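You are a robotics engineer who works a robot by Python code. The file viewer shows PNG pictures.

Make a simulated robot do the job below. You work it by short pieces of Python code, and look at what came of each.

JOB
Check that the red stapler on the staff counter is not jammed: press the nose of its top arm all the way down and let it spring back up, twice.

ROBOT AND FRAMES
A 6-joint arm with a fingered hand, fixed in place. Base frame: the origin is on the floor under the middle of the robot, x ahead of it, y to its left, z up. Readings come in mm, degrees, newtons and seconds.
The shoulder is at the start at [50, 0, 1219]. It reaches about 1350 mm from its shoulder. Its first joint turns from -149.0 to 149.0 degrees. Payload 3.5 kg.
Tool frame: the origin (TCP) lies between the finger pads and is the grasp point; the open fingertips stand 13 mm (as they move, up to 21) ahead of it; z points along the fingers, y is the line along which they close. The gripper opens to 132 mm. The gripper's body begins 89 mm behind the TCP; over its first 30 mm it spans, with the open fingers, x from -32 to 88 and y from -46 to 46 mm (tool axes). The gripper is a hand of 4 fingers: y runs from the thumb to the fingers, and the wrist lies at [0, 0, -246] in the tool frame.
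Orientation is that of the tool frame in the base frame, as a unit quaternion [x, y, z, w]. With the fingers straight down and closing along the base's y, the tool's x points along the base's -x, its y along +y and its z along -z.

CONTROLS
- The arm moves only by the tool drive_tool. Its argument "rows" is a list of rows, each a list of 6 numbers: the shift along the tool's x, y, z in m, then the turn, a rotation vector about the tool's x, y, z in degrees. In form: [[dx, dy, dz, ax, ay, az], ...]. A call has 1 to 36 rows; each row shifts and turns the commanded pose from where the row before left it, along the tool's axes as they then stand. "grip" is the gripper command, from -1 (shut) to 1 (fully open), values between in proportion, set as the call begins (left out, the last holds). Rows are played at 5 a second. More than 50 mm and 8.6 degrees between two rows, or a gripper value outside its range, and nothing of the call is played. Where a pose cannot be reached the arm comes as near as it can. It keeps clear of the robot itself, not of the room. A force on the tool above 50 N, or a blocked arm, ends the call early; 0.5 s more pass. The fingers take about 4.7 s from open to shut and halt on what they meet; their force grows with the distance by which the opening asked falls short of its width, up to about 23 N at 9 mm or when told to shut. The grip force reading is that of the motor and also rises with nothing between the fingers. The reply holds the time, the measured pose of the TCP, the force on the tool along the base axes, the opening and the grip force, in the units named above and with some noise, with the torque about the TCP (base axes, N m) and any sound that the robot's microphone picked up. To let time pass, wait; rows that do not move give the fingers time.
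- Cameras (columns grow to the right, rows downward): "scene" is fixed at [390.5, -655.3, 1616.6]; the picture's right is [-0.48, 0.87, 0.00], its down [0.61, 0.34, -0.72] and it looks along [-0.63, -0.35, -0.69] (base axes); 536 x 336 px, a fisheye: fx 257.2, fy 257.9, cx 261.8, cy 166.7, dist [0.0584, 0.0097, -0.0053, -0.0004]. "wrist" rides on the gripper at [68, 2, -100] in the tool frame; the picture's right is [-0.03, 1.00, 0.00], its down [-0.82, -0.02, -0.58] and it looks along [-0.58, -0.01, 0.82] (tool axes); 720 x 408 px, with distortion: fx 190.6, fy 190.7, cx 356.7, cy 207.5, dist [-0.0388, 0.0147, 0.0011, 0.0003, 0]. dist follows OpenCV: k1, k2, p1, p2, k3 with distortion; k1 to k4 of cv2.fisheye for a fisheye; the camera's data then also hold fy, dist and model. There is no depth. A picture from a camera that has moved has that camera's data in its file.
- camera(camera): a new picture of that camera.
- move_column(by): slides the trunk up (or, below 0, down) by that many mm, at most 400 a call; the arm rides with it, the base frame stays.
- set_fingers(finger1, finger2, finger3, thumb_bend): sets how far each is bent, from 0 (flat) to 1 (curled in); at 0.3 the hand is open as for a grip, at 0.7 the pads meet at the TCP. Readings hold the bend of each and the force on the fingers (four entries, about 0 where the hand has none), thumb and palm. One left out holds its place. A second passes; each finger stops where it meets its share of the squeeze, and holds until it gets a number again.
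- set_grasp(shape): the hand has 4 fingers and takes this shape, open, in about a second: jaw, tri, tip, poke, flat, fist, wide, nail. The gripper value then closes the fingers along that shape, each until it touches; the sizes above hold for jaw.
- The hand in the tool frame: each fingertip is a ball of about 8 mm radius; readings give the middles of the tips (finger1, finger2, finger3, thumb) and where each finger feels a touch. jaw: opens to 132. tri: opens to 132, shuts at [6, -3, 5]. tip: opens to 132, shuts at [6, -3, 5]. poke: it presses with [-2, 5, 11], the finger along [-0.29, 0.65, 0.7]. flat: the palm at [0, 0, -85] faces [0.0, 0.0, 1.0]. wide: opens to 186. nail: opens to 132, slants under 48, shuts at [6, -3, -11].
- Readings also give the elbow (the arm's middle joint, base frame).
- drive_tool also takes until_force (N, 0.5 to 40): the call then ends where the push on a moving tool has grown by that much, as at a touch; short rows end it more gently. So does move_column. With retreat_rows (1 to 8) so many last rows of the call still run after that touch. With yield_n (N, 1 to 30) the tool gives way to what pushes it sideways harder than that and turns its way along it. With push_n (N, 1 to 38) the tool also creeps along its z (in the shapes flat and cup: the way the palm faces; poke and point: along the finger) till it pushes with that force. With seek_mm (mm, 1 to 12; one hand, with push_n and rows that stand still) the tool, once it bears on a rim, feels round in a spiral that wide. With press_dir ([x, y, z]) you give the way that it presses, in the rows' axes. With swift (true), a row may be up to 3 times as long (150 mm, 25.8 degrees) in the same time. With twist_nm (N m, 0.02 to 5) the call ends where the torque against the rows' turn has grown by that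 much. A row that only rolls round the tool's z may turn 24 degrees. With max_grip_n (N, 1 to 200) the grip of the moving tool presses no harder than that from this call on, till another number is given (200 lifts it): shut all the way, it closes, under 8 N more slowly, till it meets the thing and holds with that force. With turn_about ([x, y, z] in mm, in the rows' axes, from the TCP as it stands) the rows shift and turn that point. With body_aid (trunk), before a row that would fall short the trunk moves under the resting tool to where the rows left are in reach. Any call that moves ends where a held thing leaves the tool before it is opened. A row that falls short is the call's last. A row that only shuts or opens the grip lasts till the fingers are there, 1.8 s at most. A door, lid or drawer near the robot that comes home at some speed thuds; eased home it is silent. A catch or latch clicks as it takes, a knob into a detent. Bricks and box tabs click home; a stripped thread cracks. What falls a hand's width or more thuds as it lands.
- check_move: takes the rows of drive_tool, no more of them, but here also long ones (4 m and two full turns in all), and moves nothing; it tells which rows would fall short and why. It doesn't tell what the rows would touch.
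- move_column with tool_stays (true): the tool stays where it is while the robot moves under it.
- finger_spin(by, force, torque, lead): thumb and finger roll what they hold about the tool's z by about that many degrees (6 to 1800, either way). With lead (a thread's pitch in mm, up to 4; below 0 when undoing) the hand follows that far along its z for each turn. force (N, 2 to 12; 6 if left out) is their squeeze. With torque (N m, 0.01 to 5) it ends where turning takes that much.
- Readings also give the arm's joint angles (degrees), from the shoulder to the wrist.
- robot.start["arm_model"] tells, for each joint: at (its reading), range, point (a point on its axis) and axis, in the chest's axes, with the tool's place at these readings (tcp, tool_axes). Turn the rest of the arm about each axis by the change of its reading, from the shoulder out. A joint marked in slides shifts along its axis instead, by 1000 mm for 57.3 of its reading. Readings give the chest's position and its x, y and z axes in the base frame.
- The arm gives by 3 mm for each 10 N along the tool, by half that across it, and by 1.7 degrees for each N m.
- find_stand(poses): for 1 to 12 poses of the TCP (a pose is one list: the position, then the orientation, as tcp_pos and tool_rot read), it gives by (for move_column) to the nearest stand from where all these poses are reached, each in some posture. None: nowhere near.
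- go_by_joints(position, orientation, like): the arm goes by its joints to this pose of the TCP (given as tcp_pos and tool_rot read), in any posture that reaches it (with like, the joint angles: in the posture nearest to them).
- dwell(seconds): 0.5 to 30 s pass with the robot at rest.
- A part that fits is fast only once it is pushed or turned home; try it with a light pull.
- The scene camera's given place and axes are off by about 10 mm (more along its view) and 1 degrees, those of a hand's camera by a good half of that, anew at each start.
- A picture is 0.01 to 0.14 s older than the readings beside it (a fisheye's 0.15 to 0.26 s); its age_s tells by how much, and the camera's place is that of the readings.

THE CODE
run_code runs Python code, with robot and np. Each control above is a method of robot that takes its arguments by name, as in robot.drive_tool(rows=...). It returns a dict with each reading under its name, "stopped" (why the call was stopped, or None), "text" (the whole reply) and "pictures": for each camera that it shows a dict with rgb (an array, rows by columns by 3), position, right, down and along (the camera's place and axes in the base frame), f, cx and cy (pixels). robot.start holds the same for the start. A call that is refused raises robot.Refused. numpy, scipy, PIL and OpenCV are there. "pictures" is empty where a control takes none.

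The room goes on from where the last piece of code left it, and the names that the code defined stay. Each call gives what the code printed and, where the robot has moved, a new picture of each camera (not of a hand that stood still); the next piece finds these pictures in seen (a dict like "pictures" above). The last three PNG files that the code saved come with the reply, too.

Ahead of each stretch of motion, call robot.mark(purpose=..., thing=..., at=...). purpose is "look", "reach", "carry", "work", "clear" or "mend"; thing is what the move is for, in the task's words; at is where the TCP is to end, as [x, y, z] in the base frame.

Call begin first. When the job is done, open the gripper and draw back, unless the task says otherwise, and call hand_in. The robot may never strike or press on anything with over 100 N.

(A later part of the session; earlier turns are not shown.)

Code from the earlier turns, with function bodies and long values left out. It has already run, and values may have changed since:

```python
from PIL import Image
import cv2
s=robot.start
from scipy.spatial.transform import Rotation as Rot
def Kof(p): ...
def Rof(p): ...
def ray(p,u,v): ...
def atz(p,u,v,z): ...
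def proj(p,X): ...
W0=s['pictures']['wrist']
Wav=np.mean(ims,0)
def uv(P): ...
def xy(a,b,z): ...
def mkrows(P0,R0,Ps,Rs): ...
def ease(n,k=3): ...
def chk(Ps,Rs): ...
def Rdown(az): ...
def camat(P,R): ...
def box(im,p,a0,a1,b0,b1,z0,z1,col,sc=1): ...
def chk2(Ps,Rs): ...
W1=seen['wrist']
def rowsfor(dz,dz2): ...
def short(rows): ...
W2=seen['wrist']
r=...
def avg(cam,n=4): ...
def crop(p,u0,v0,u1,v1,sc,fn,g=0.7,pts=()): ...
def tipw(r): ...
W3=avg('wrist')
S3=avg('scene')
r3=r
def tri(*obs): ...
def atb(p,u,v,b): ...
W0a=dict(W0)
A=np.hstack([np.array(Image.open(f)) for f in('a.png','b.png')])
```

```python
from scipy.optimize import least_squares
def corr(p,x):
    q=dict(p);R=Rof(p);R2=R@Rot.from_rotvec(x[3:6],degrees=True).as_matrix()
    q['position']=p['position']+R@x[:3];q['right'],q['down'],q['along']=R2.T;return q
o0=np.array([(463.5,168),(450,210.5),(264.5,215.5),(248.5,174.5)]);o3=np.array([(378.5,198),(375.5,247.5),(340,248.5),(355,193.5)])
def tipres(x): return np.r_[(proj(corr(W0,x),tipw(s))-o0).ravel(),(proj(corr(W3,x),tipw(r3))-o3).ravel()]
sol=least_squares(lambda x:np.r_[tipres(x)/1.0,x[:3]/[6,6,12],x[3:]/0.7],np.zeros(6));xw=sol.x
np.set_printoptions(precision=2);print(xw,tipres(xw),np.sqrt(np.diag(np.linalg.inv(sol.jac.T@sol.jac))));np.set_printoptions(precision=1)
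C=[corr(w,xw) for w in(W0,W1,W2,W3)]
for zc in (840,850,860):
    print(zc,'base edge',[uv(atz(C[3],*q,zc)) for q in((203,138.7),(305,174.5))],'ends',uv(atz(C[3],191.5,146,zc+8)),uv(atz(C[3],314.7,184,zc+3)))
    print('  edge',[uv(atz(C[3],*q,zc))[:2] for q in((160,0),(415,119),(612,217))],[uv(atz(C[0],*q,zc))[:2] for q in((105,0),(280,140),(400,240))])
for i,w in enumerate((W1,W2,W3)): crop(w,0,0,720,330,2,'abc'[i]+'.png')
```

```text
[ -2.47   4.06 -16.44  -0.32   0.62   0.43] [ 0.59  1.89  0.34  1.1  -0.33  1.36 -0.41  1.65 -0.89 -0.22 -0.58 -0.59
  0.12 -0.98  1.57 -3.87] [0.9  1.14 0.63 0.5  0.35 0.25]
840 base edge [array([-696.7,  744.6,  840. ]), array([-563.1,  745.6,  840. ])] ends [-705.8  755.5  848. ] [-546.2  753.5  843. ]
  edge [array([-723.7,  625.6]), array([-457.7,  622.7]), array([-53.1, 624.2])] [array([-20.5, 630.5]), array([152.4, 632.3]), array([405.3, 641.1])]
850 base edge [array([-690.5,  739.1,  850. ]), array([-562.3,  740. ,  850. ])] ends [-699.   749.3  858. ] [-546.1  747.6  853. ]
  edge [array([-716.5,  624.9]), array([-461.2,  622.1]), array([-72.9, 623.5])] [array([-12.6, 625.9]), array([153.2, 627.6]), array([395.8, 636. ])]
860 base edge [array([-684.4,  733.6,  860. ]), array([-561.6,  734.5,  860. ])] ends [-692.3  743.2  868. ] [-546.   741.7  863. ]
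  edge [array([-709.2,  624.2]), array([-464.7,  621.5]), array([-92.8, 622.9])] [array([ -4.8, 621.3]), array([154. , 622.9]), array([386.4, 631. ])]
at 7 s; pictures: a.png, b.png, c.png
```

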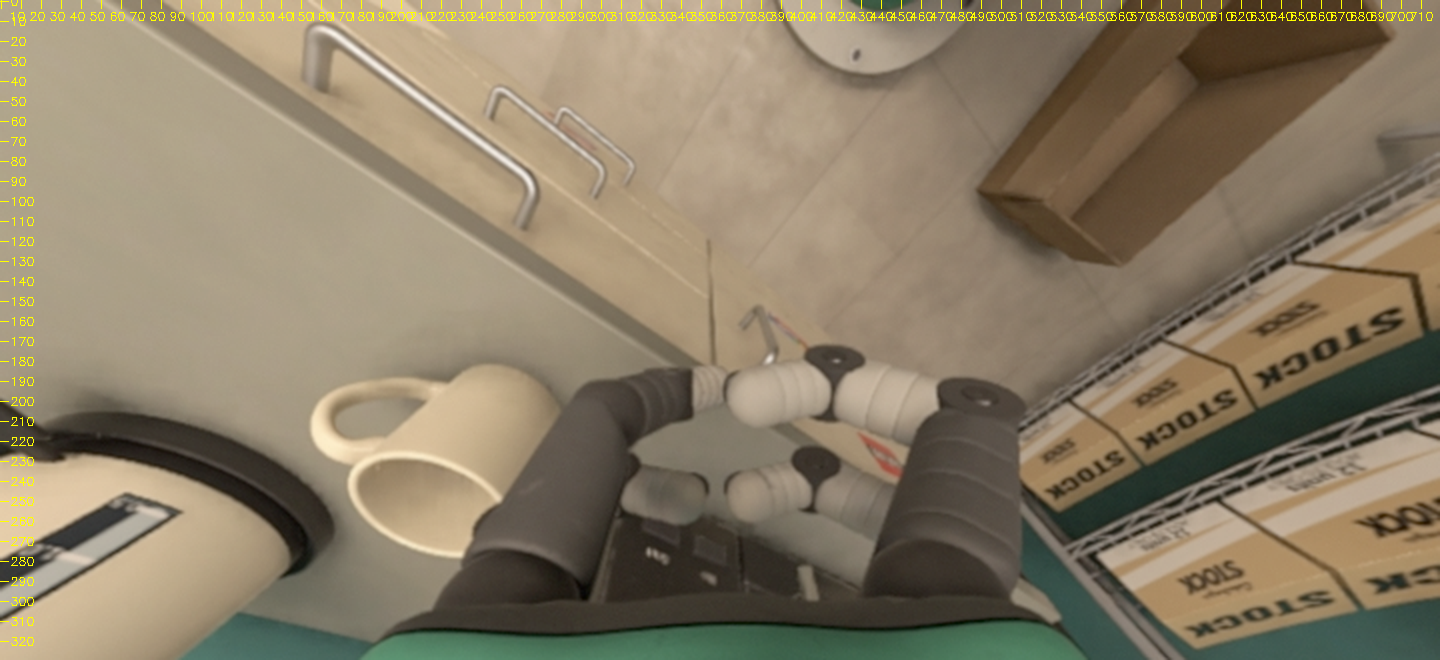

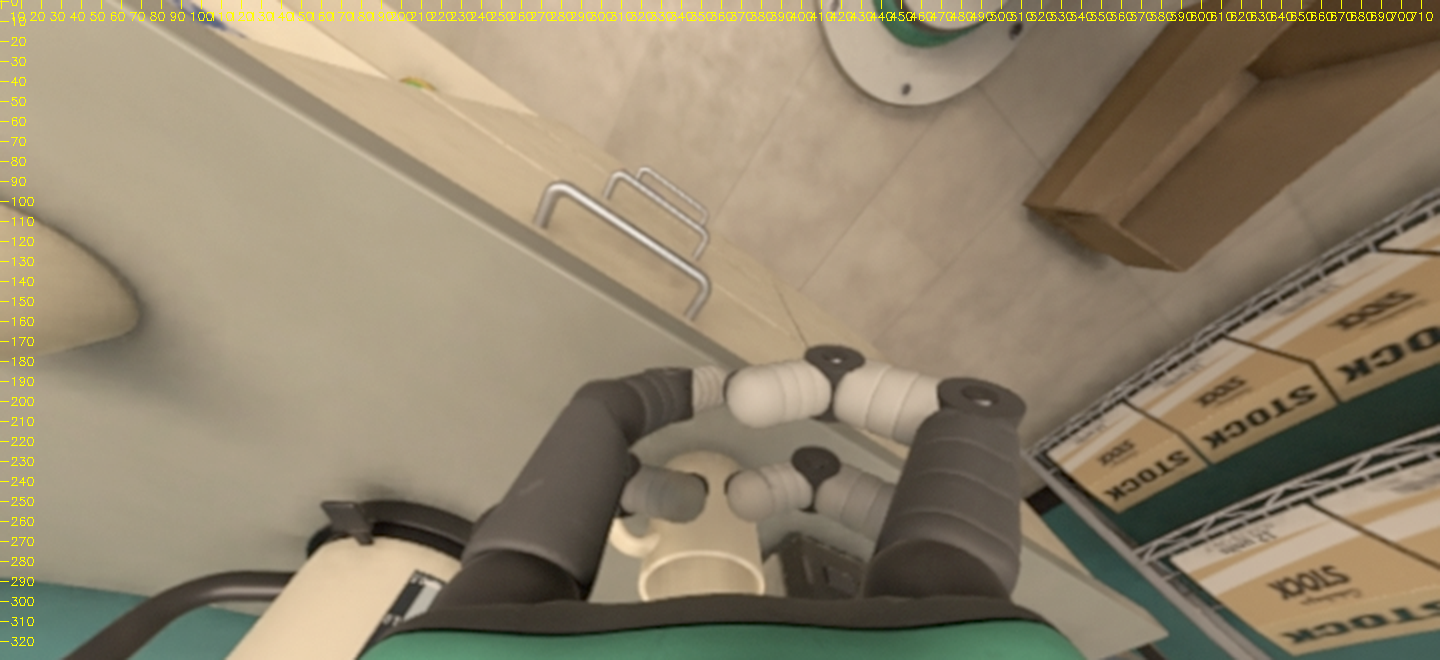

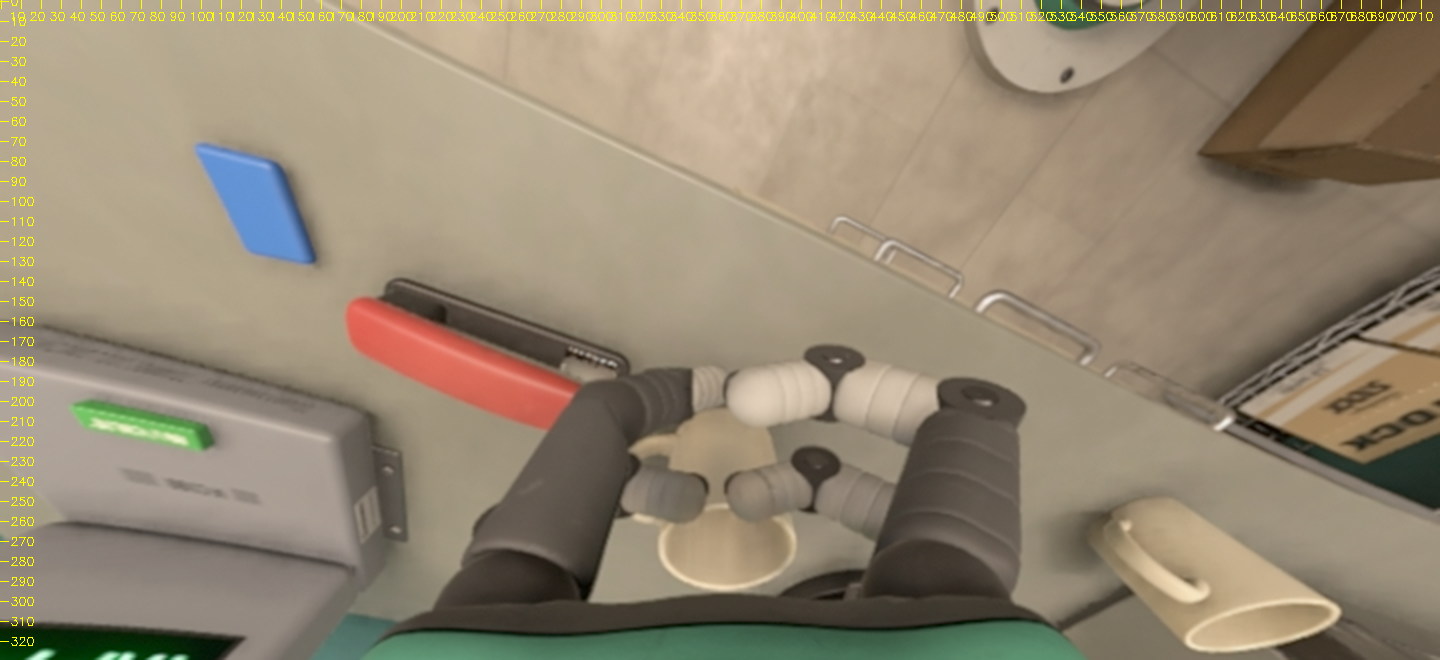

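```python
Ws=[W0,W1,W2,W3]
pts=[[(3,96,72),(4,223.8,201.3)],[(3,136,82),(4,227.3,207.5)],[(3,153,131),(4,215,211.5)],[(3,123.5,125.5),(4,212,205.3)],
 [(0,463,77),(1,488.5,95),(2,512,101.5),(3,599,76)],[(1,427.8,27.3),(2,452.8,44.3),(3,533.3,37.2)],[(3,71,214),(4,178.3,196.3)],
 [(0,529,120.5),(1,559,132),(2,591,135.5)],[(1,261,113),(2,345,159)]]
edge=[(0,105,0),(0,280,140),(1,52,0),(1,320,180),(2,42,0),(2,200,91),(3,160,0),(3,415,119),(3,612,217),(4,233.3,158.5),(4,260,245),(4,288.5,333)]
rimA=[(1,174,241),(1,196,225),(1,200,270),(1,228,277),(1,235,238),(2,319.5,291),(2,350,275.5),(2,382,292),(3,592,317),(3,610,325),(3,669,305),(3,645,297.5),(3,650,319)]
rimB=[(3,328.5,271),(3,397.8,271),(3,362,294.7),(3,360,251),(3,337,287),(3,388,287.5),(4,198.5,274.5),(4,228,275),(4,213,260.7),(4,213.5,288.7)]
def cams(x): return [corr(w,x[:6]) for w in Ws]+[corr(S3,x[6:12])]
def res(x):
    C=cams(x);R=[tipres(x[:6])/1.2,x[:3]/[6,6,12],x[3:6]/.7,x[6:9]/[10,10,20],x[9:12]/1.]
    zc,b0,sl=x[12:15];X=x[23:].reshape(-1,3)
    for P,ob in zip(X,pts):
        for i,u,v in ob: R.append((proj(C[i],P)[0]-(u,v))/(1.2 if i<4 else .6))
    R.append((X[:4,2]-zc-6)/3)
    for i,u,v in edge:
        q=uv(atz(C[i],u,v,zc));R.append([(q[1]-b0-sl*q[0])/2.5])
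    for rim,m in((rimA,x[15:19]),(rimB,x[19:23])):
        for i,u,v in rim:
            q=uv(atz(C[i],u,v,m[2]));R.append([(np.hypot(*(q[:2]-m[:2]))-m[3])/(3 if (i==3 and u>500) else 1.5)])
    return np.concatenate(R)
C=cams(np.r_[xw,np.zeros(6)])
x0=np.r_[xw,np.zeros(6),850,627,0,-60,725,945,40,-470,785,945,40,np.ravel([tri(*[(C[i],u,v) for i,u,v in ob])[0] for ob in pts])]
sol=least_squares(res,x0,loss='soft_l1',x_scale='jac');xb=sol.x;sd=np.sqrt(np.diag(np.linalg.inv(sol.jac.T@sol.jac)))
np.set_printoptions(precision=2);print(xb[:23],sd[:23],np.std(sol.fun),np.abs(sol.fun).max());np.set_printoptions(precision=1)
print([uv(p) for p in xb[23:].reshape(-1,3)])
C=cams(xb);zc=xb[12]
print('base edge',[uv(atz(C[3],*q,zc)) for q in((203,138.7),(305,174.5))],'ends',uv(atz(C[3],191.5,146,zc+8)),uv(atz(C[3],314.7,184,zc+3)))
for n_,q,h in [('far L',(208.2,219),40),('far R',(217.7,217),40),('far',(213,215.7),40),('mid L',(210.3,234),48),('mid R',(221.3,232),48),('nose L',(213.5,247),52),('nose R',(223.7,245),52),('nose',(219,250.3),48),('base end',(221,259.5),0),('base R',(227,255),0),('handle',(210.3,254.7),70)]:
    print(n_,uv(atz(C[4],*q,zc+h)))
b0=uv(atz(C[3],250,155,zc))[1]
print('red lower',[atb(C[3],*q,b0+2) for q in((188,148.7),(220,162),(250,174.5),(290,192))])
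print('red far top',[atb(C[3],*q,b0+31) for q in((180,176.5),(210,191.5),(240,204),(272,214.3))])
```

```text
[  -2.39    5.1   -16.44    0.12    0.57    0.19    7.43    4.31   11.76
   -1.09    0.42   -0.6   867.23  620.68   -0.    -62.46  719.65  955.3
   39.67 -464.37  776.47  958.25   39.35] [ 0.63  1.08  0.86  0.47  0.21  0.18  8.63  8.87 18.47  0.57  0.55  0.55
  6.55  2.85  0.    1.36  2.15  1.79  0.87  2.56  5.2   4.15  1.28] 0.7326407912337455 3.1699417937909167
[array([-762.9,  699. ,  872.3]), array([-732.5,  692.9,  873.3]), array([-726.9,  737.9,  873.3]), array([-754.8,  743.9,  872.7]), array([555.7, 154.7, -10.2]), array([104.7, 193.3,  39.7]), array([-793.9,  854.7,  912.3]), array([813.3, 114.3, 233.5]), array([-127.6,  640. ,  757.1])]
base edge [array([-680.9,  729.8,  867.2]), array([-561.6,  730. ,  867.2])] ends [-688.4  739.1  875.2] [-546.5  736.8  870.2]
far L [-677.3  764.2  907.2]
far R [-677.4  732.6  907.2]
far [-686.3  746.8  907.2]
mid L [-614.9  765.8  915.2]
mid R [-613.8  731.2  915.2]
nose L [-565.9  763.4  919.2]
nose R [-565.3  732.6  919.2]
nose [-553.4  749.5  915.2]
base end [-545.8  750.6  867.2]
base R [-556.5  729.5  867.2]
handle [-533.9  775.7  937.2]
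red lower [array([-678.8,  731.7,  894.7]), array([-645.2,  731.7,  899.5]), array([-612.8,  731.7,  904.1]), array([-568. ,  731.7,  912. ])]
red far top [array([-681.3,  760.7,  906.1]), array([-646.6,  760.7,  915.2]), array([-613.6,  760.7,  920.6]), array([-579.4,  760.7,  921.8])]
at 7 s; pictures: none, as the robot has not moved
```

```python
R3=Rot.from_quat(r3['tool_rot']);P3=np.array(r3['tcp_pos'])
def toolx(u,v,x):
    o=R3.inv().apply(C[3]['position']-P3);d=R3.inv().apply(ray(C[3],u,v));return o+d*(x-o[0])/d[0]
print(toolx(417,178,26),toolx(490,198,28),toolx(407,231,-10),toolx(300,207,14),toolx(355,194,0))
def seg(a,b,n=8): return np.linspace(a,b,n)
H=[]
for sx,sy in((1,1),(-1,1),(-1,-1)):
    J=np.array([[18*sx,11*sy,-32],[18*sx,32*sy,-25],[18*sx,59*sy,-37],[18*sx,38*sy,-85]])
    H+= [seg(J[i],J[i+1]) for i in range(3)]
H=np.vstack(H+[seg([5,-11,-7],[15,-34,-31]),seg([15,-34,-31],[18,-38,-85])])
th=np.linspace(0,2*np.pi,60)
M=[xy(-465+40*np.cos(t_),778+40*np.sin(t_),z) for t_ in th for z in np.arange(877,958,10)]+[xy(-505-31*np.sin(t_),776+db,915+30*np.cos(t_)) for t_ in th/2 for db in(-7,0,7)]
M=np.array(M)
ST=np.array([xy(a,b,905) for a in np.arange(-688,-553,5) for b in(735,742,750,758,765)])
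L=np.array([-.407,.914,0])
def Rtool(az,lean): return Rdown(az)*Rot.from_rotvec(np.cross(L,[0,0,1])*lean,degrees=True)
from scipy.spatial.distance import cdist
tipc=np.array([.4,0,5.5])
for lean in(0,20):
  for az in (170,159,90,70,55,45,35,25,10):
    R=Rtool(az,lean);P=xy(-566,750,902)-R.apply(tipc);Hw=P+R.apply(H)
    print(lean,az,'mug',round(cdist(Hw,M).min()-10),'stapler',round(cdist(Hw[:-16],ST).min()-10),'finger',R.apply([-.29,.65,.7]).round(2).tolist())
```

```text
[ 26.   31.5 -27.3] [ 28.   55.5 -50.7] [-10.   30.8 -28.2] [ 14.  -30.  -33.9] [ 0.  -1.2  1.1]
0 170 mug 8 stapler 23 finger [0.4, 0.59, -0.7]
0 159 mug 3 stapler 21 finger [0.5, 0.5, -0.7]
0 90 mug -9 stapler 18 finger [0.65, -0.29, -0.7]
0 70 mug -6 stapler 18 finger [0.51, -0.49, -0.7]
0 55 mug 1 stapler 20 finger [0.37, -0.61, -0.7]
0 45 mug 6 stapler 22 finger [0.25, -0.66, -0.7]
0 35 mug 11 stapler 20 finger [0.14, -0.7, -0.7]
0 25 mug 13 stapler 19 finger [0.01, -0.71, -0.7]
0 10 mug 17 stapler 18 finger [-0.17, -0.69, -0.7]
20 170 mug 3 stapler 20 finger [0.24, 0.36, -0.9]
20 159 mug -8 stapler 21 finger [0.3, 0.3, -0.9]
20 90 mug -6 stapler 20 finger [0.39, -0.18, -0.9]
20 70 mug -8 stapler 19 finger [0.31, -0.3, -0.9]
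20 55 mug 1 stapler 17 finger [0.22, -0.37, -0.9]
20 45 mug 8 stapler 15 finger [0.15, -0.4, -0.9]
20 35 mug 14 stapler 13 finger [0.08, -0.42, -0.9]
20 25 mug 20 stapler 9 finger [0.01, -0.43, -0.9]
20 10 mug 23 stapler 4 finger [-0.1, -0.42, -0.9]
at 7 s; pictures: none, as the robot has not moved
```

```python
RP=Rtool(32,20)
PH=xy(-566,750,0)-RP.apply(tipc)
for z in np.arange(983,992,1.):
    print(z,robot.find_stand(poses=[[PH[0],PH[1],z]+list(RP.as_quat())])['text'])
am=s['arm_model']
def fk(q):
    P=np.array(am['tcp'],float);R=Rot.from_matrix(np.array(am['tool_axes']).T)
    for i in range(6,-1,-1):
        d=q[i]-am['at'][i];ax=np.array(am['axis'][i]);o=np.array(am['point'][i])
        if am['slides'][i]: P=P+ax*d*1000/57.3
        else:
            D=Rot.from_rotvec(ax*d,degrees=True);P=o+D.apply(P-o);R=D*R
    return P+[0,0,1218.5],R
def qq(x): return [x[0],0,x[1],x[1],x[2],x[3],x[4]]
so=least_squares(lambda x:np.r_[(fk(qq(x))[0]-PH)[:2],(fk(qq(x))[1]*RP.inv()).as_rotvec(degrees=True)],[85,14,0,-105,-30]);qH=qq(so.x);print(np.array(qH),fk(qH)[0],PH)
for u in np.linspace(0,1,6):
    P,R=fk((1-u)*np.array(r3['joint angles'])+u*np.array(qH));print(uv(P),round(cdist(P+R.apply(np.vstack([H,tipc])),M).min()-10))
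PH[2]=987
def camat(P,R):
    D=R*R3.inv();q=dict(C[3]);q['position']=P+D.apply(C[3]['position']-P3)
    for k in('right','down','along'):q[k]=D.apply(C[3][k])
    return q
im=W3['rgb'].copy();box(im,camat(PH,RP),-688,-550,733,767,867,918,(0,255,255));Image.fromarray(im).save('a.png')
```

```text
983.0 by: None
984.0 by: None
985.0 by: None
986.0 by: 0.0
987.0 by: 0.0
988.0 by: 0.0
989.0 by: 0.0
990.0 by: None
991.0 by: None
[  84.8    0.    15.5   15.5   -1.  -110.   -27. ] [ 130.  -932.6  987.1] [ 130.  -932.6    5.1]
[-513.9  675.1  972.2] 62
[-524.6  690.   972.8] 43
[-535.3  704.9  974.6] 38
[-546.   720.1  977.6] 43
[-556.7  735.6  981.8] 47
[-567.5  751.4  987.1] 53
at 7 s; pictures: scene, wrist, a.png
```

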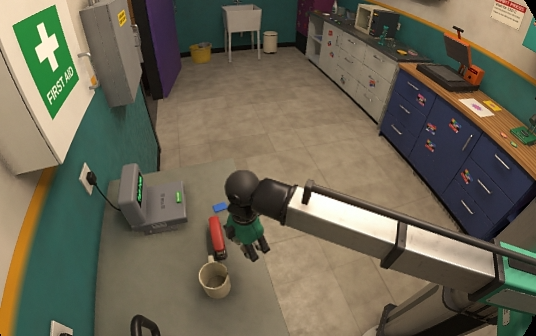

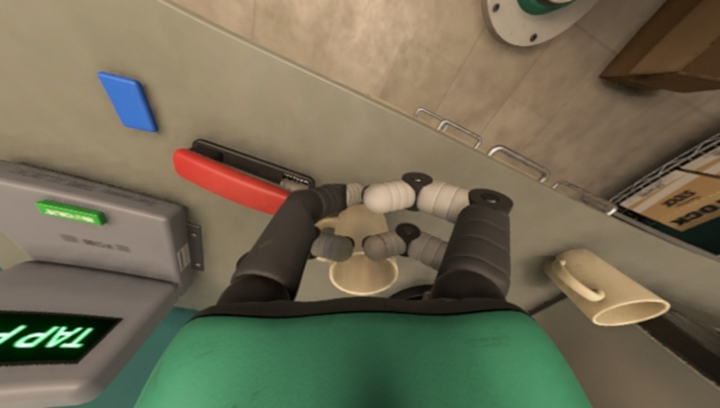

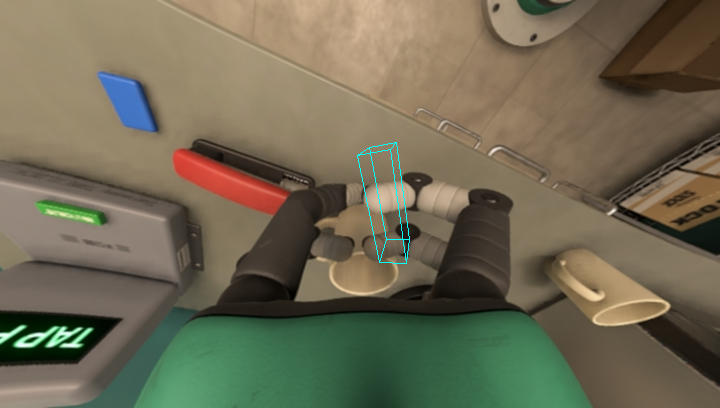

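```python
PH[2]=987.5
robot.mark(purpose='reach',thing="nose of the red stapler's top arm",at=PH.round().tolist())
try:
    r=robot.go_by_joints(position=PH.tolist(),orientation=RP.as_quat().tolist(),like=[float(v) for v in qH]);print(r['text'])
    W4=avg('wrist');S4=avg('scene');r4=r
    C4=corr(W4,xb[:6]);CS4=corr(S4,xb[6:12])
    crop(C4,300,80,480,290,6,'a.png',pts=[xy(-566,750,919),xy(-553,750,915),xy(-546,750,867),xy(-620,750,921)])
    crop(CS4,185,200,255,290,12,'b.png',pts=tipw(r))
except robot.Refused as e: print('refused',e)
```

```text
t: 10.2
tcp_pos: [128.5, -933.0, 986.9]
tool_rot: [0.947, 0.272, 0.022, -0.171]
contact_force: [0.4, -0.3, -0.4]
moment: [0.01, -0.01, -0.02]
opening: 0.0
grasp_force: 0.1
shape: poke
bend: [0.8, 0.8, 0.8, 0.31]
finger forces: [0.0, 0.1, 0.0, 0.1, 0.0, 0.0]
fingertips: [[18.3, 10.8, -33.0], [-18.0, 10.6, -33.3], [-18.7, -11.3, -32.4], [0.4, 0.1, 6.5]]
joint angles: [84.8, 0.0, 15.5, 15.5, -1.2, -109.8, -27.1]
elbow: [131.9, -915.5, 1219.3]
trunk travel left (down, up): [-884.0, 86.0]
chest position: [0.0, 0.3, 1218.1]
chest axes: [[1.0, 0.0, -0.0001], [0.0, 1.0, 0.0], [0.0001, 0.0, 1.0]]
at 10 s; pictures: scene, wrist, a.png, b.png
```

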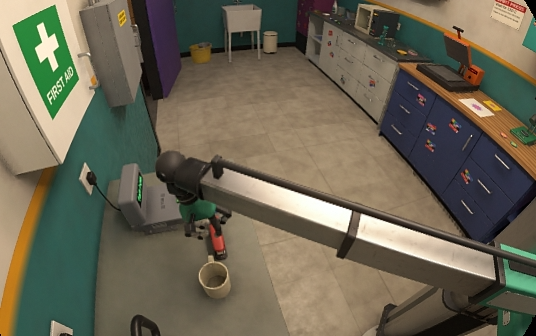

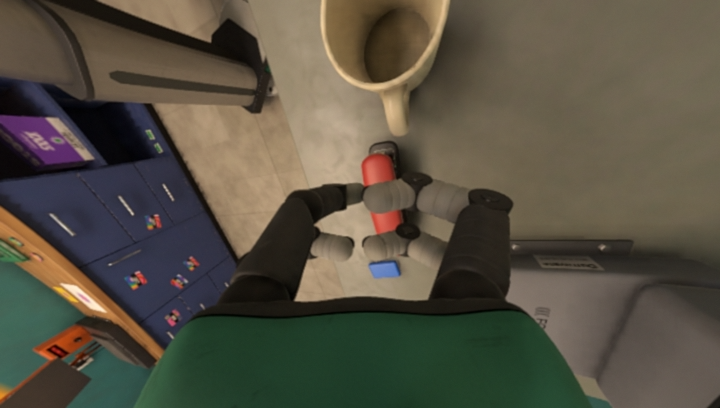

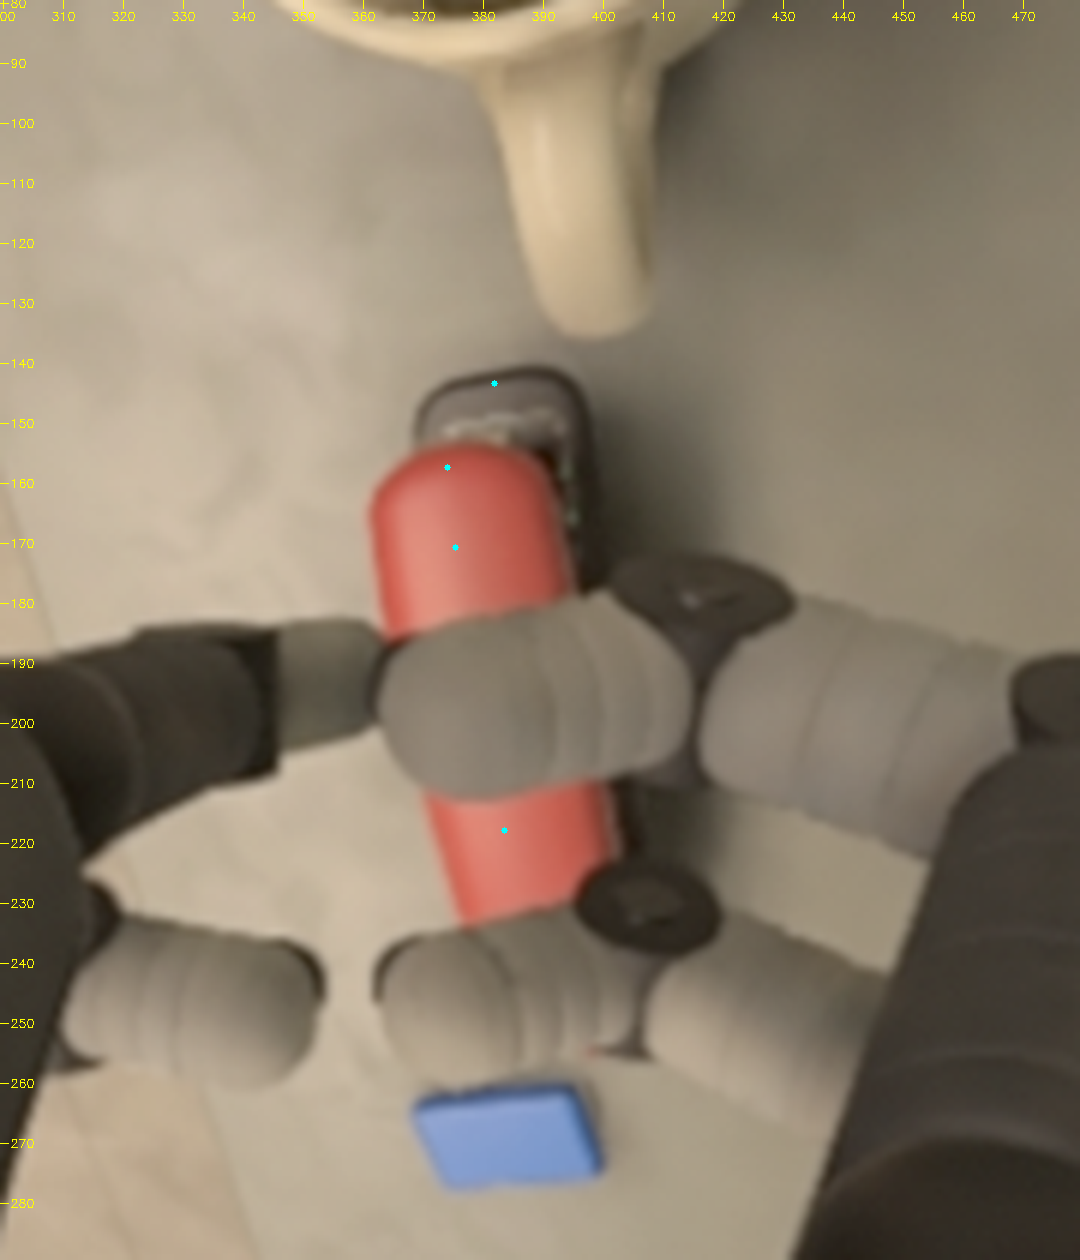

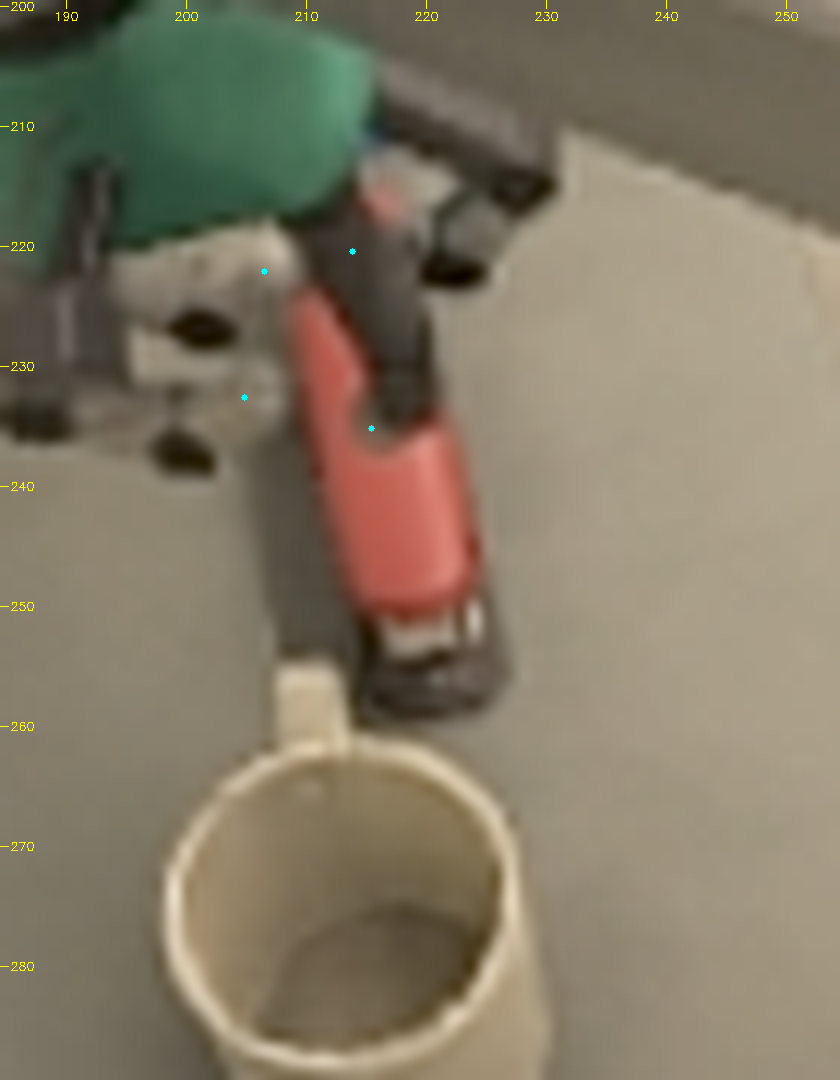

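```python
for k,q in enumerate(((373.5,278),(368,263.5),(394.5,262),(399.5,275.7))): pts[k].append((5,*q))
rimB+= [(5,320.5,20),(5,330,60),(5,378,91.7),(5,432,66),(5,449,10)]
edge+= [(5,275,80),(5,341,286)]
def cams(x): return [corr(w,x[:6]) for w in Ws]+[corr(S3,x[6:12]),corr(W4,x[:6])]
def res2(x):
    return np.r_[res(x),((proj(corr(S3,x[6:12]),tipw(r4))[[0,3]]-[(205.3,232.8),(216,234.7)])/.5).ravel()]
sol=least_squares(res2,xb,loss='soft_l1',x_scale='jac');xc=sol.x;sd=np.sqrt(np.diag(np.linalg.inv(sol.jac.T@sol.jac)))
np.set_printoptions(precision=2);print(xc[:23],sd[:23],np.std(sol.fun),np.abs(sol.fun).max());np.set_printoptions(precision=1)
C=cams(xc);zc=xc[12]
print('base edge',[uv(atz(C[3],*q,zc)) for q in((203,138.7),(305,174.5))],'ends',uv(atz(C[3],191.5,146,zc+8)),uv(atz(C[3],314.7,184,zc+3)))
for n_,q,h in [('red L',(361.3,168),49),('red R',(392.7,165),44),('red L',(371,215),49),('red R',(401,213),40),('nose',(376,153.3),46),('base end',(383,141.3),4),('base R',(398.5,155),0),('base L',(368.5,151),7),('handle',(398,135.5),55),('handleL',(387,120),70)]:
    print(n_,uv(atz(C[5],*q,zc+h)))
for n_,q,h in [('nose L',(213.5,247),47),('nose R',(223.7,245),47),('nose',(219,250.8),44)]:
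    print(n_,uv(atz(C[4],*q,zc+h)))
print('tip',uv(tipw(r4)[3]), 'seen',uv(tri((C[5],355,193.5),(C[4],216,234.7))[0]),uv(atz(C[5],355,193.5,981.5)),uv(atz(C[4],216,234.7,981.5)))
b0=uv(atz(C[3],250,155,zc))[1]
print('red lower',[atb(C[3],*q,b0+2) for q in((188,148.7),(220,162),(250,174.5),(290,192))])
print('red far top',[atb(C[3],*q,b0+31) for q in((180,176.5),(210,191.5),(240,204),(272,214.3))])
```

```text
[  -2.44    4.8   -16.23   -0.04    0.56    0.16   10.24    1.13    3.75
   -1.29    0.28   -0.23  864.13  622.55   -0.    -62.31  719.88  955.53
   39.72 -463.16  779.85  956.15   39.94] [0.57 0.73 0.87 0.23 0.18 0.14 6.46 6.72 6.83 0.43 0.39 0.44 2.16 1.63
 0.   1.24 2.07 1.42 0.85 1.01 0.94 1.27 0.62] 0.7523972218604695 3.300901006734189
base edge [array([-682.7,  732. ,  864.1]), array([-561.7,  732.2,  864.1])] ends [-690.3  741.5  872.1] [-546.4  739.1  867.1]
red L [-562.6  733.3  913.1]
red R [-565.3  766.1  908.1]
red L [-619.9  733.2  913.1]
red R [-623.9  767.   904.1]
nose [-550.3  751.3  910.1]
base end [-544.1  751.6  868.1]
base R [-564.   767.2  864.1]
base L [-552.   732.4  871.1]
handle [-536.4  776.8  919.1]
handleL [-521.2  771.5  934.1]
nose L [-569.2  766.3  911.1]
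nose R [-568.4  734.7  911.1]
nose [-554.1  752.4  908.1]
tip [-567.2  749.   980.8] seen [-565.4  749.1  984.1] [-565.9  748.3  981.5] [-567.4  749.   981.5]
red lower [array([-680.6,  733.9,  891.9]), array([-646.6,  733.9,  896.7]), array([-613.7,  733.9,  901.4]), array([-568.3,  733.9,  909.4])]
red far top [array([-682.8,  762.9,  904. ]), array([-647.7,  762.9,  913.2]), array([-614.4,  762.9,  918.6]), array([-579.8,  762.9,  919.8])]
at 10 s; pictures: none, as the robot has not moved
```

```python
log=[]
def show(r):
    print(r['text']);print('tip',uv(tipw(r)[3]));log.append((r['chest position'][2],r['tcp_pos'][2],tipw(r)[3][2],*r['contact_force']))
def look():
    w=corr(avg('wrist',3),xc[:6]);s_=corr(avg('scene',3),xc[6:12])
    crop(w,270,80,470,300,5,'a.png');crop(s_,185,205,250,295,12,'b.png');return w,s_
robot.mark(purpose='work',thing="nose of the red stapler's top arm",at=[129,-933,912])
r=robot.move_column(by=-70,until_force=10);show(r)
W5,S5=look()
```

```text
t: 15.4
tcp_pos: [129.9, -931.5, 916.9]
tool_rot: [0.946, 0.273, 0.023, -0.171]
contact_force: [0.0, 1.6, 4.3]
moment: [0.05, 0.01, 0.0]
opening: 0.0
grasp_force: 0.1
shape: poke
bend: [0.8, 0.8, 0.8, 0.31]
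finger forces: [0.1, 0.0, 0.0, 0.0, 3.7, 0.1]
fingertips: [[18.3, 10.8, -33.0], [-18.0, 10.6, -33.3], [-18.7, -11.3, -32.4], [0.1, 0.7, 5.0]]
touch: [-, -, -, [0.0, 0.1, 15.7]]
joint angles: [84.8, 0.0, 15.4, 15.4, -1.1, -109.8, -27.2]
elbow: [134.4, -916.4, 1148.5]
trunk travel left (down, up): [-814.0, 156.0]
chest position: [0.4, -0.1, 1149.8]
chest axes: [[1.0, 0.0, 0.0], [0.0, 1.0, -0.0004], [0.0, 0.0004, 1.0]]
tip [-565.8  749.8  912. ]
at 15 s; pictures: scene, wrist, a.png, b.png
```

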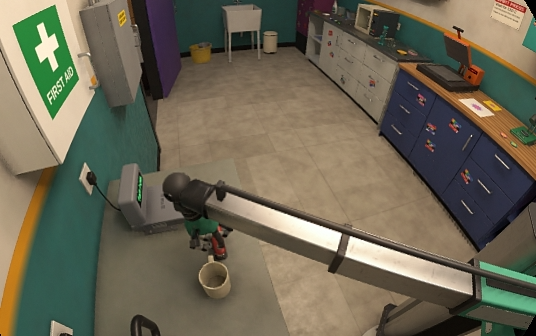

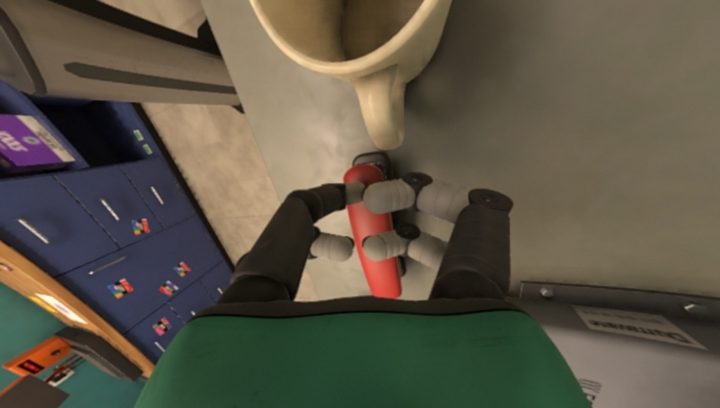

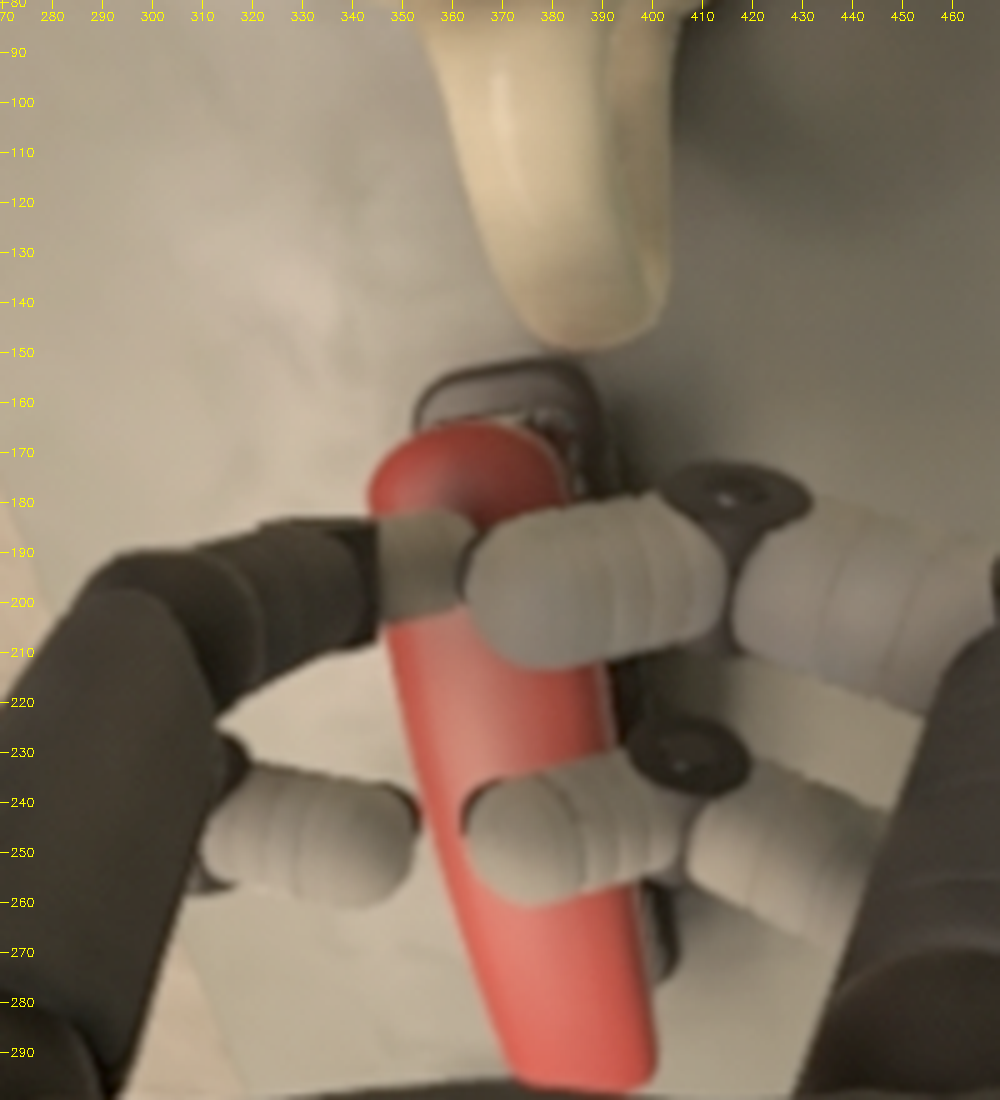

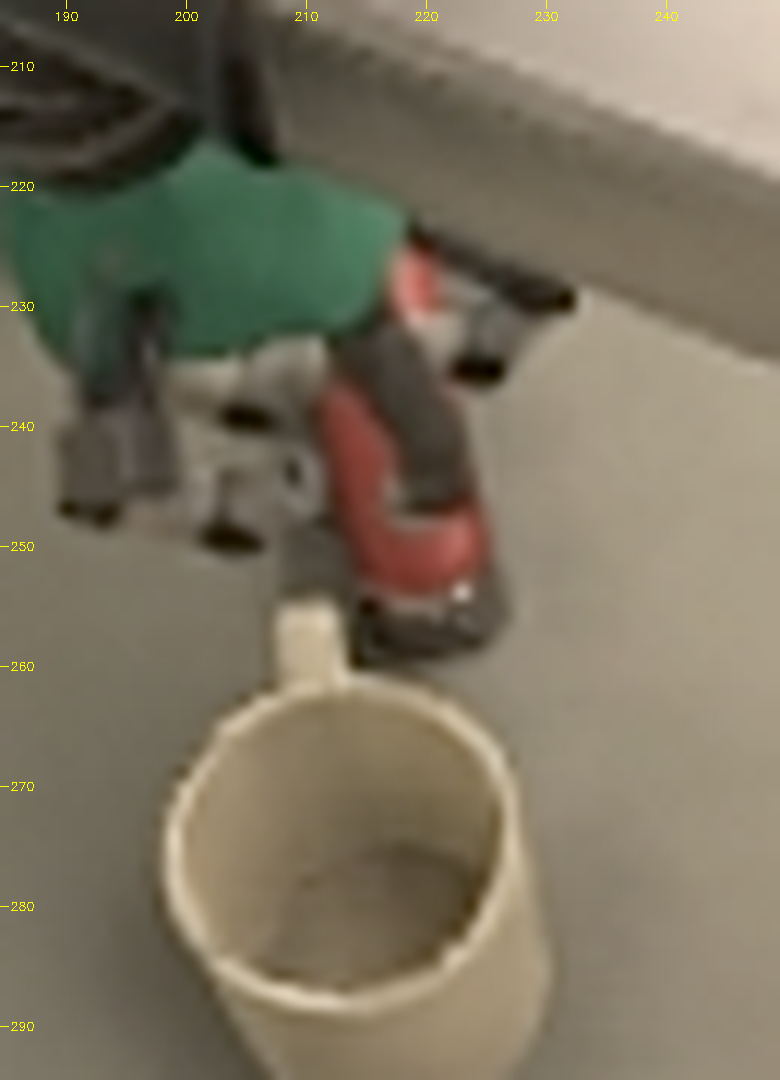

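```python
robot.mark(purpose='work',thing="nose of the red stapler's top arm",at=[130,-932,905])
r=robot.move_column(by=-15,until_force=18);show(r)
W6,S6=look()
```

```text
t: 16.7
tcp_pos: [130.5, -931.0, 913.3]
tool_rot: [0.945, 0.274, 0.026, -0.176]
contact_force: [0.3, 1.9, 18.3]
moment: [0.09, -0.02, -0.04]
opening: 0.0
grasp_force: 0.0
shape: poke
bend: [0.8, 0.8, 0.8, 0.31]
finger forces: [0.0, 0.0, 0.0, 0.1, 18.2, 0.0]
fingertips: [[18.3, 10.8, -33.0], [-18.0, 10.6, -33.3], [-18.7, -11.3, -32.4], [0.3, 1.5, 4.9]]
touch: [-, -, -, [1.6, 1.2, 14.9]]
joint angles: [84.8, 0.0, 15.5, 15.5, -1.0, -110.5, -27.2]
elbow: [132.0, -918.1, 1142.2]
trunk travel left (down, up): [-809.0, 161.0]
chest position: [0.3, 1.1, 1143.3]
chest axes: [[1.0, 0.0, 0.0002], [0.0, 1.0, -0.0017], [-0.0002, 0.0017, 1.0]]
heard: thud
stopped: the force on the tool changed by as much as was asked; the commanded pose is now the measured one
tip [-565.   750.7  908.3]
at 17 s; pictures: scene, wrist, a.png, b.png
```

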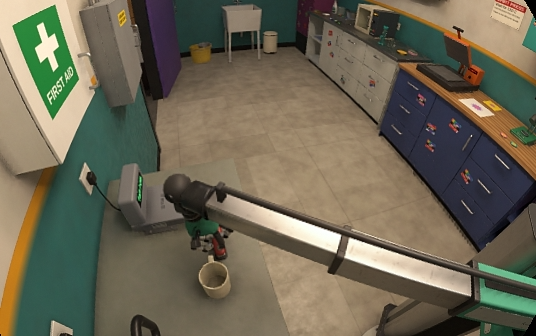

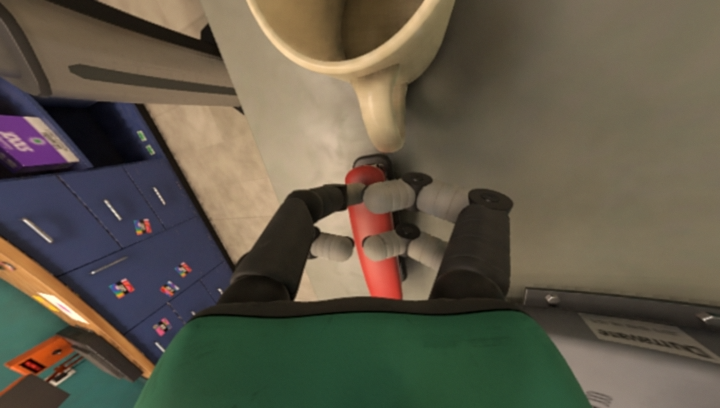

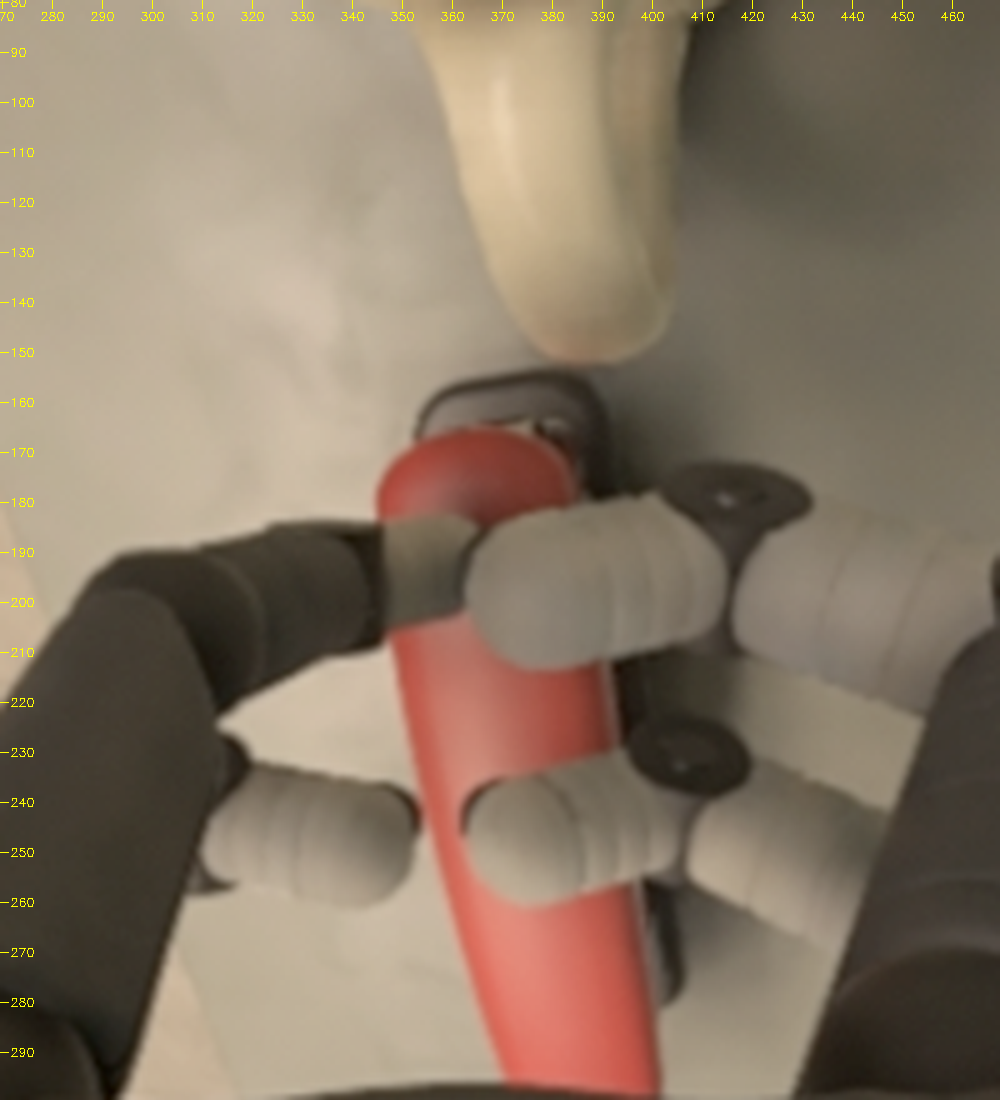

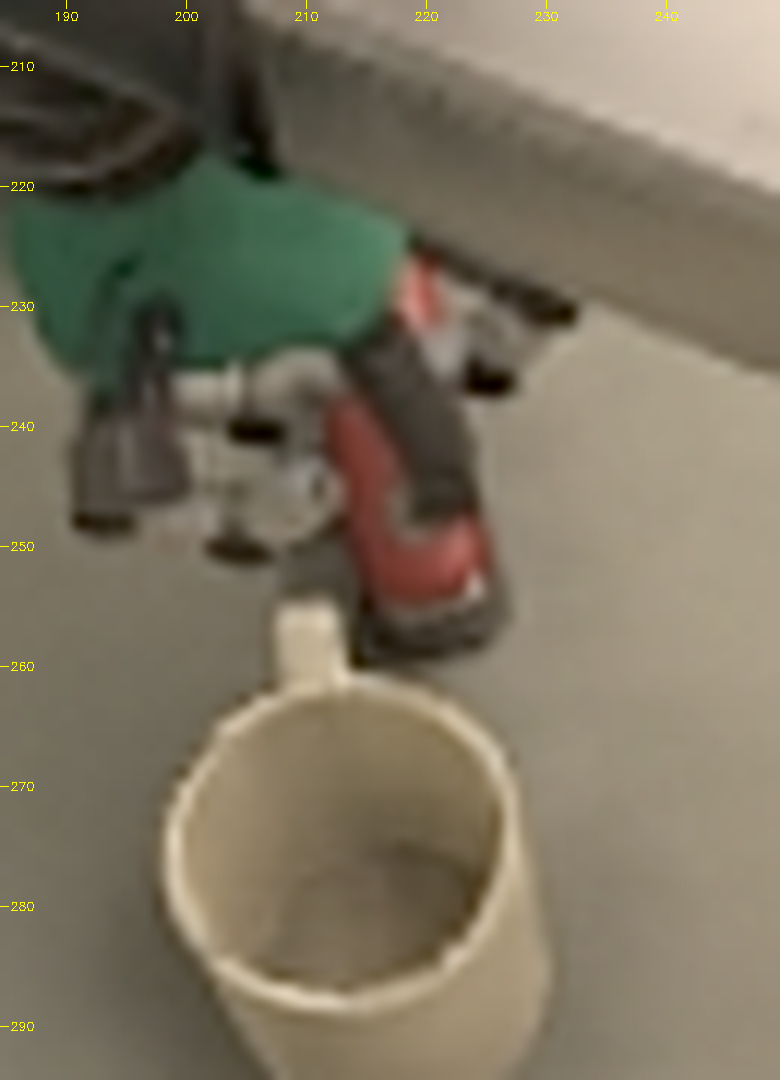

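```python
robot.mark(purpose='work',thing="nose of the red stapler's top arm",at=[130,-931,911])
r=robot.move_column(by=-6,until_force=18);show(r)
W7,S7=look();print(np.array(log))
```

```text
t: 17.7
tcp_pos: [130.8, -931.0, 913.6]
tool_rot: [0.945, 0.273, 0.027, -0.18]
contact_force: [0.8, -0.6, 34.0]
moment: [0.15, -0.02, 0.01]
opening: 0.0
grasp_force: 0.1
shape: poke
bend: [0.8, 0.8, 0.8, 0.31]
finger forces: [0.1, 0.0, 0.1, 0.0, 32.0, 0.0]
fingertips: [[18.3, 10.8, -33.0], [-18.0, 10.6, -33.3], [-18.7, -11.3, -32.4], [0.3, 1.5, 4.9]]
touch: [-, -, -, [0.5, 1.0, 15.0]]
joint angles: [84.8, 0.0, 15.6, 15.6, -1.0, -111.1, -27.2]
elbow: [135.7, -920.3, 1143.2]
trunk travel left (down, up): [-806.0, 164.0]
chest position: [-0.8, 2.7, 1140.7]
chest axes: [[1.0, 0.0, 0.0004], [0.0, 1.0, -0.0028], [-0.0004, 0.0028, 1.0]]
stopped: the force on the tool changed by as much as was asked; the commanded pose is now the measured one
tip [-564.8  750.9  908.6]
[[1149.8  916.9  912.     0.     1.6    4.3]
 [1143.3  913.3  908.3    0.3    1.9   18.3]
 [1140.7  913.6  908.6    0.8   -0.6   34. ]]
at 18 s; pictures: scene, wrist, a.png, b.png
```

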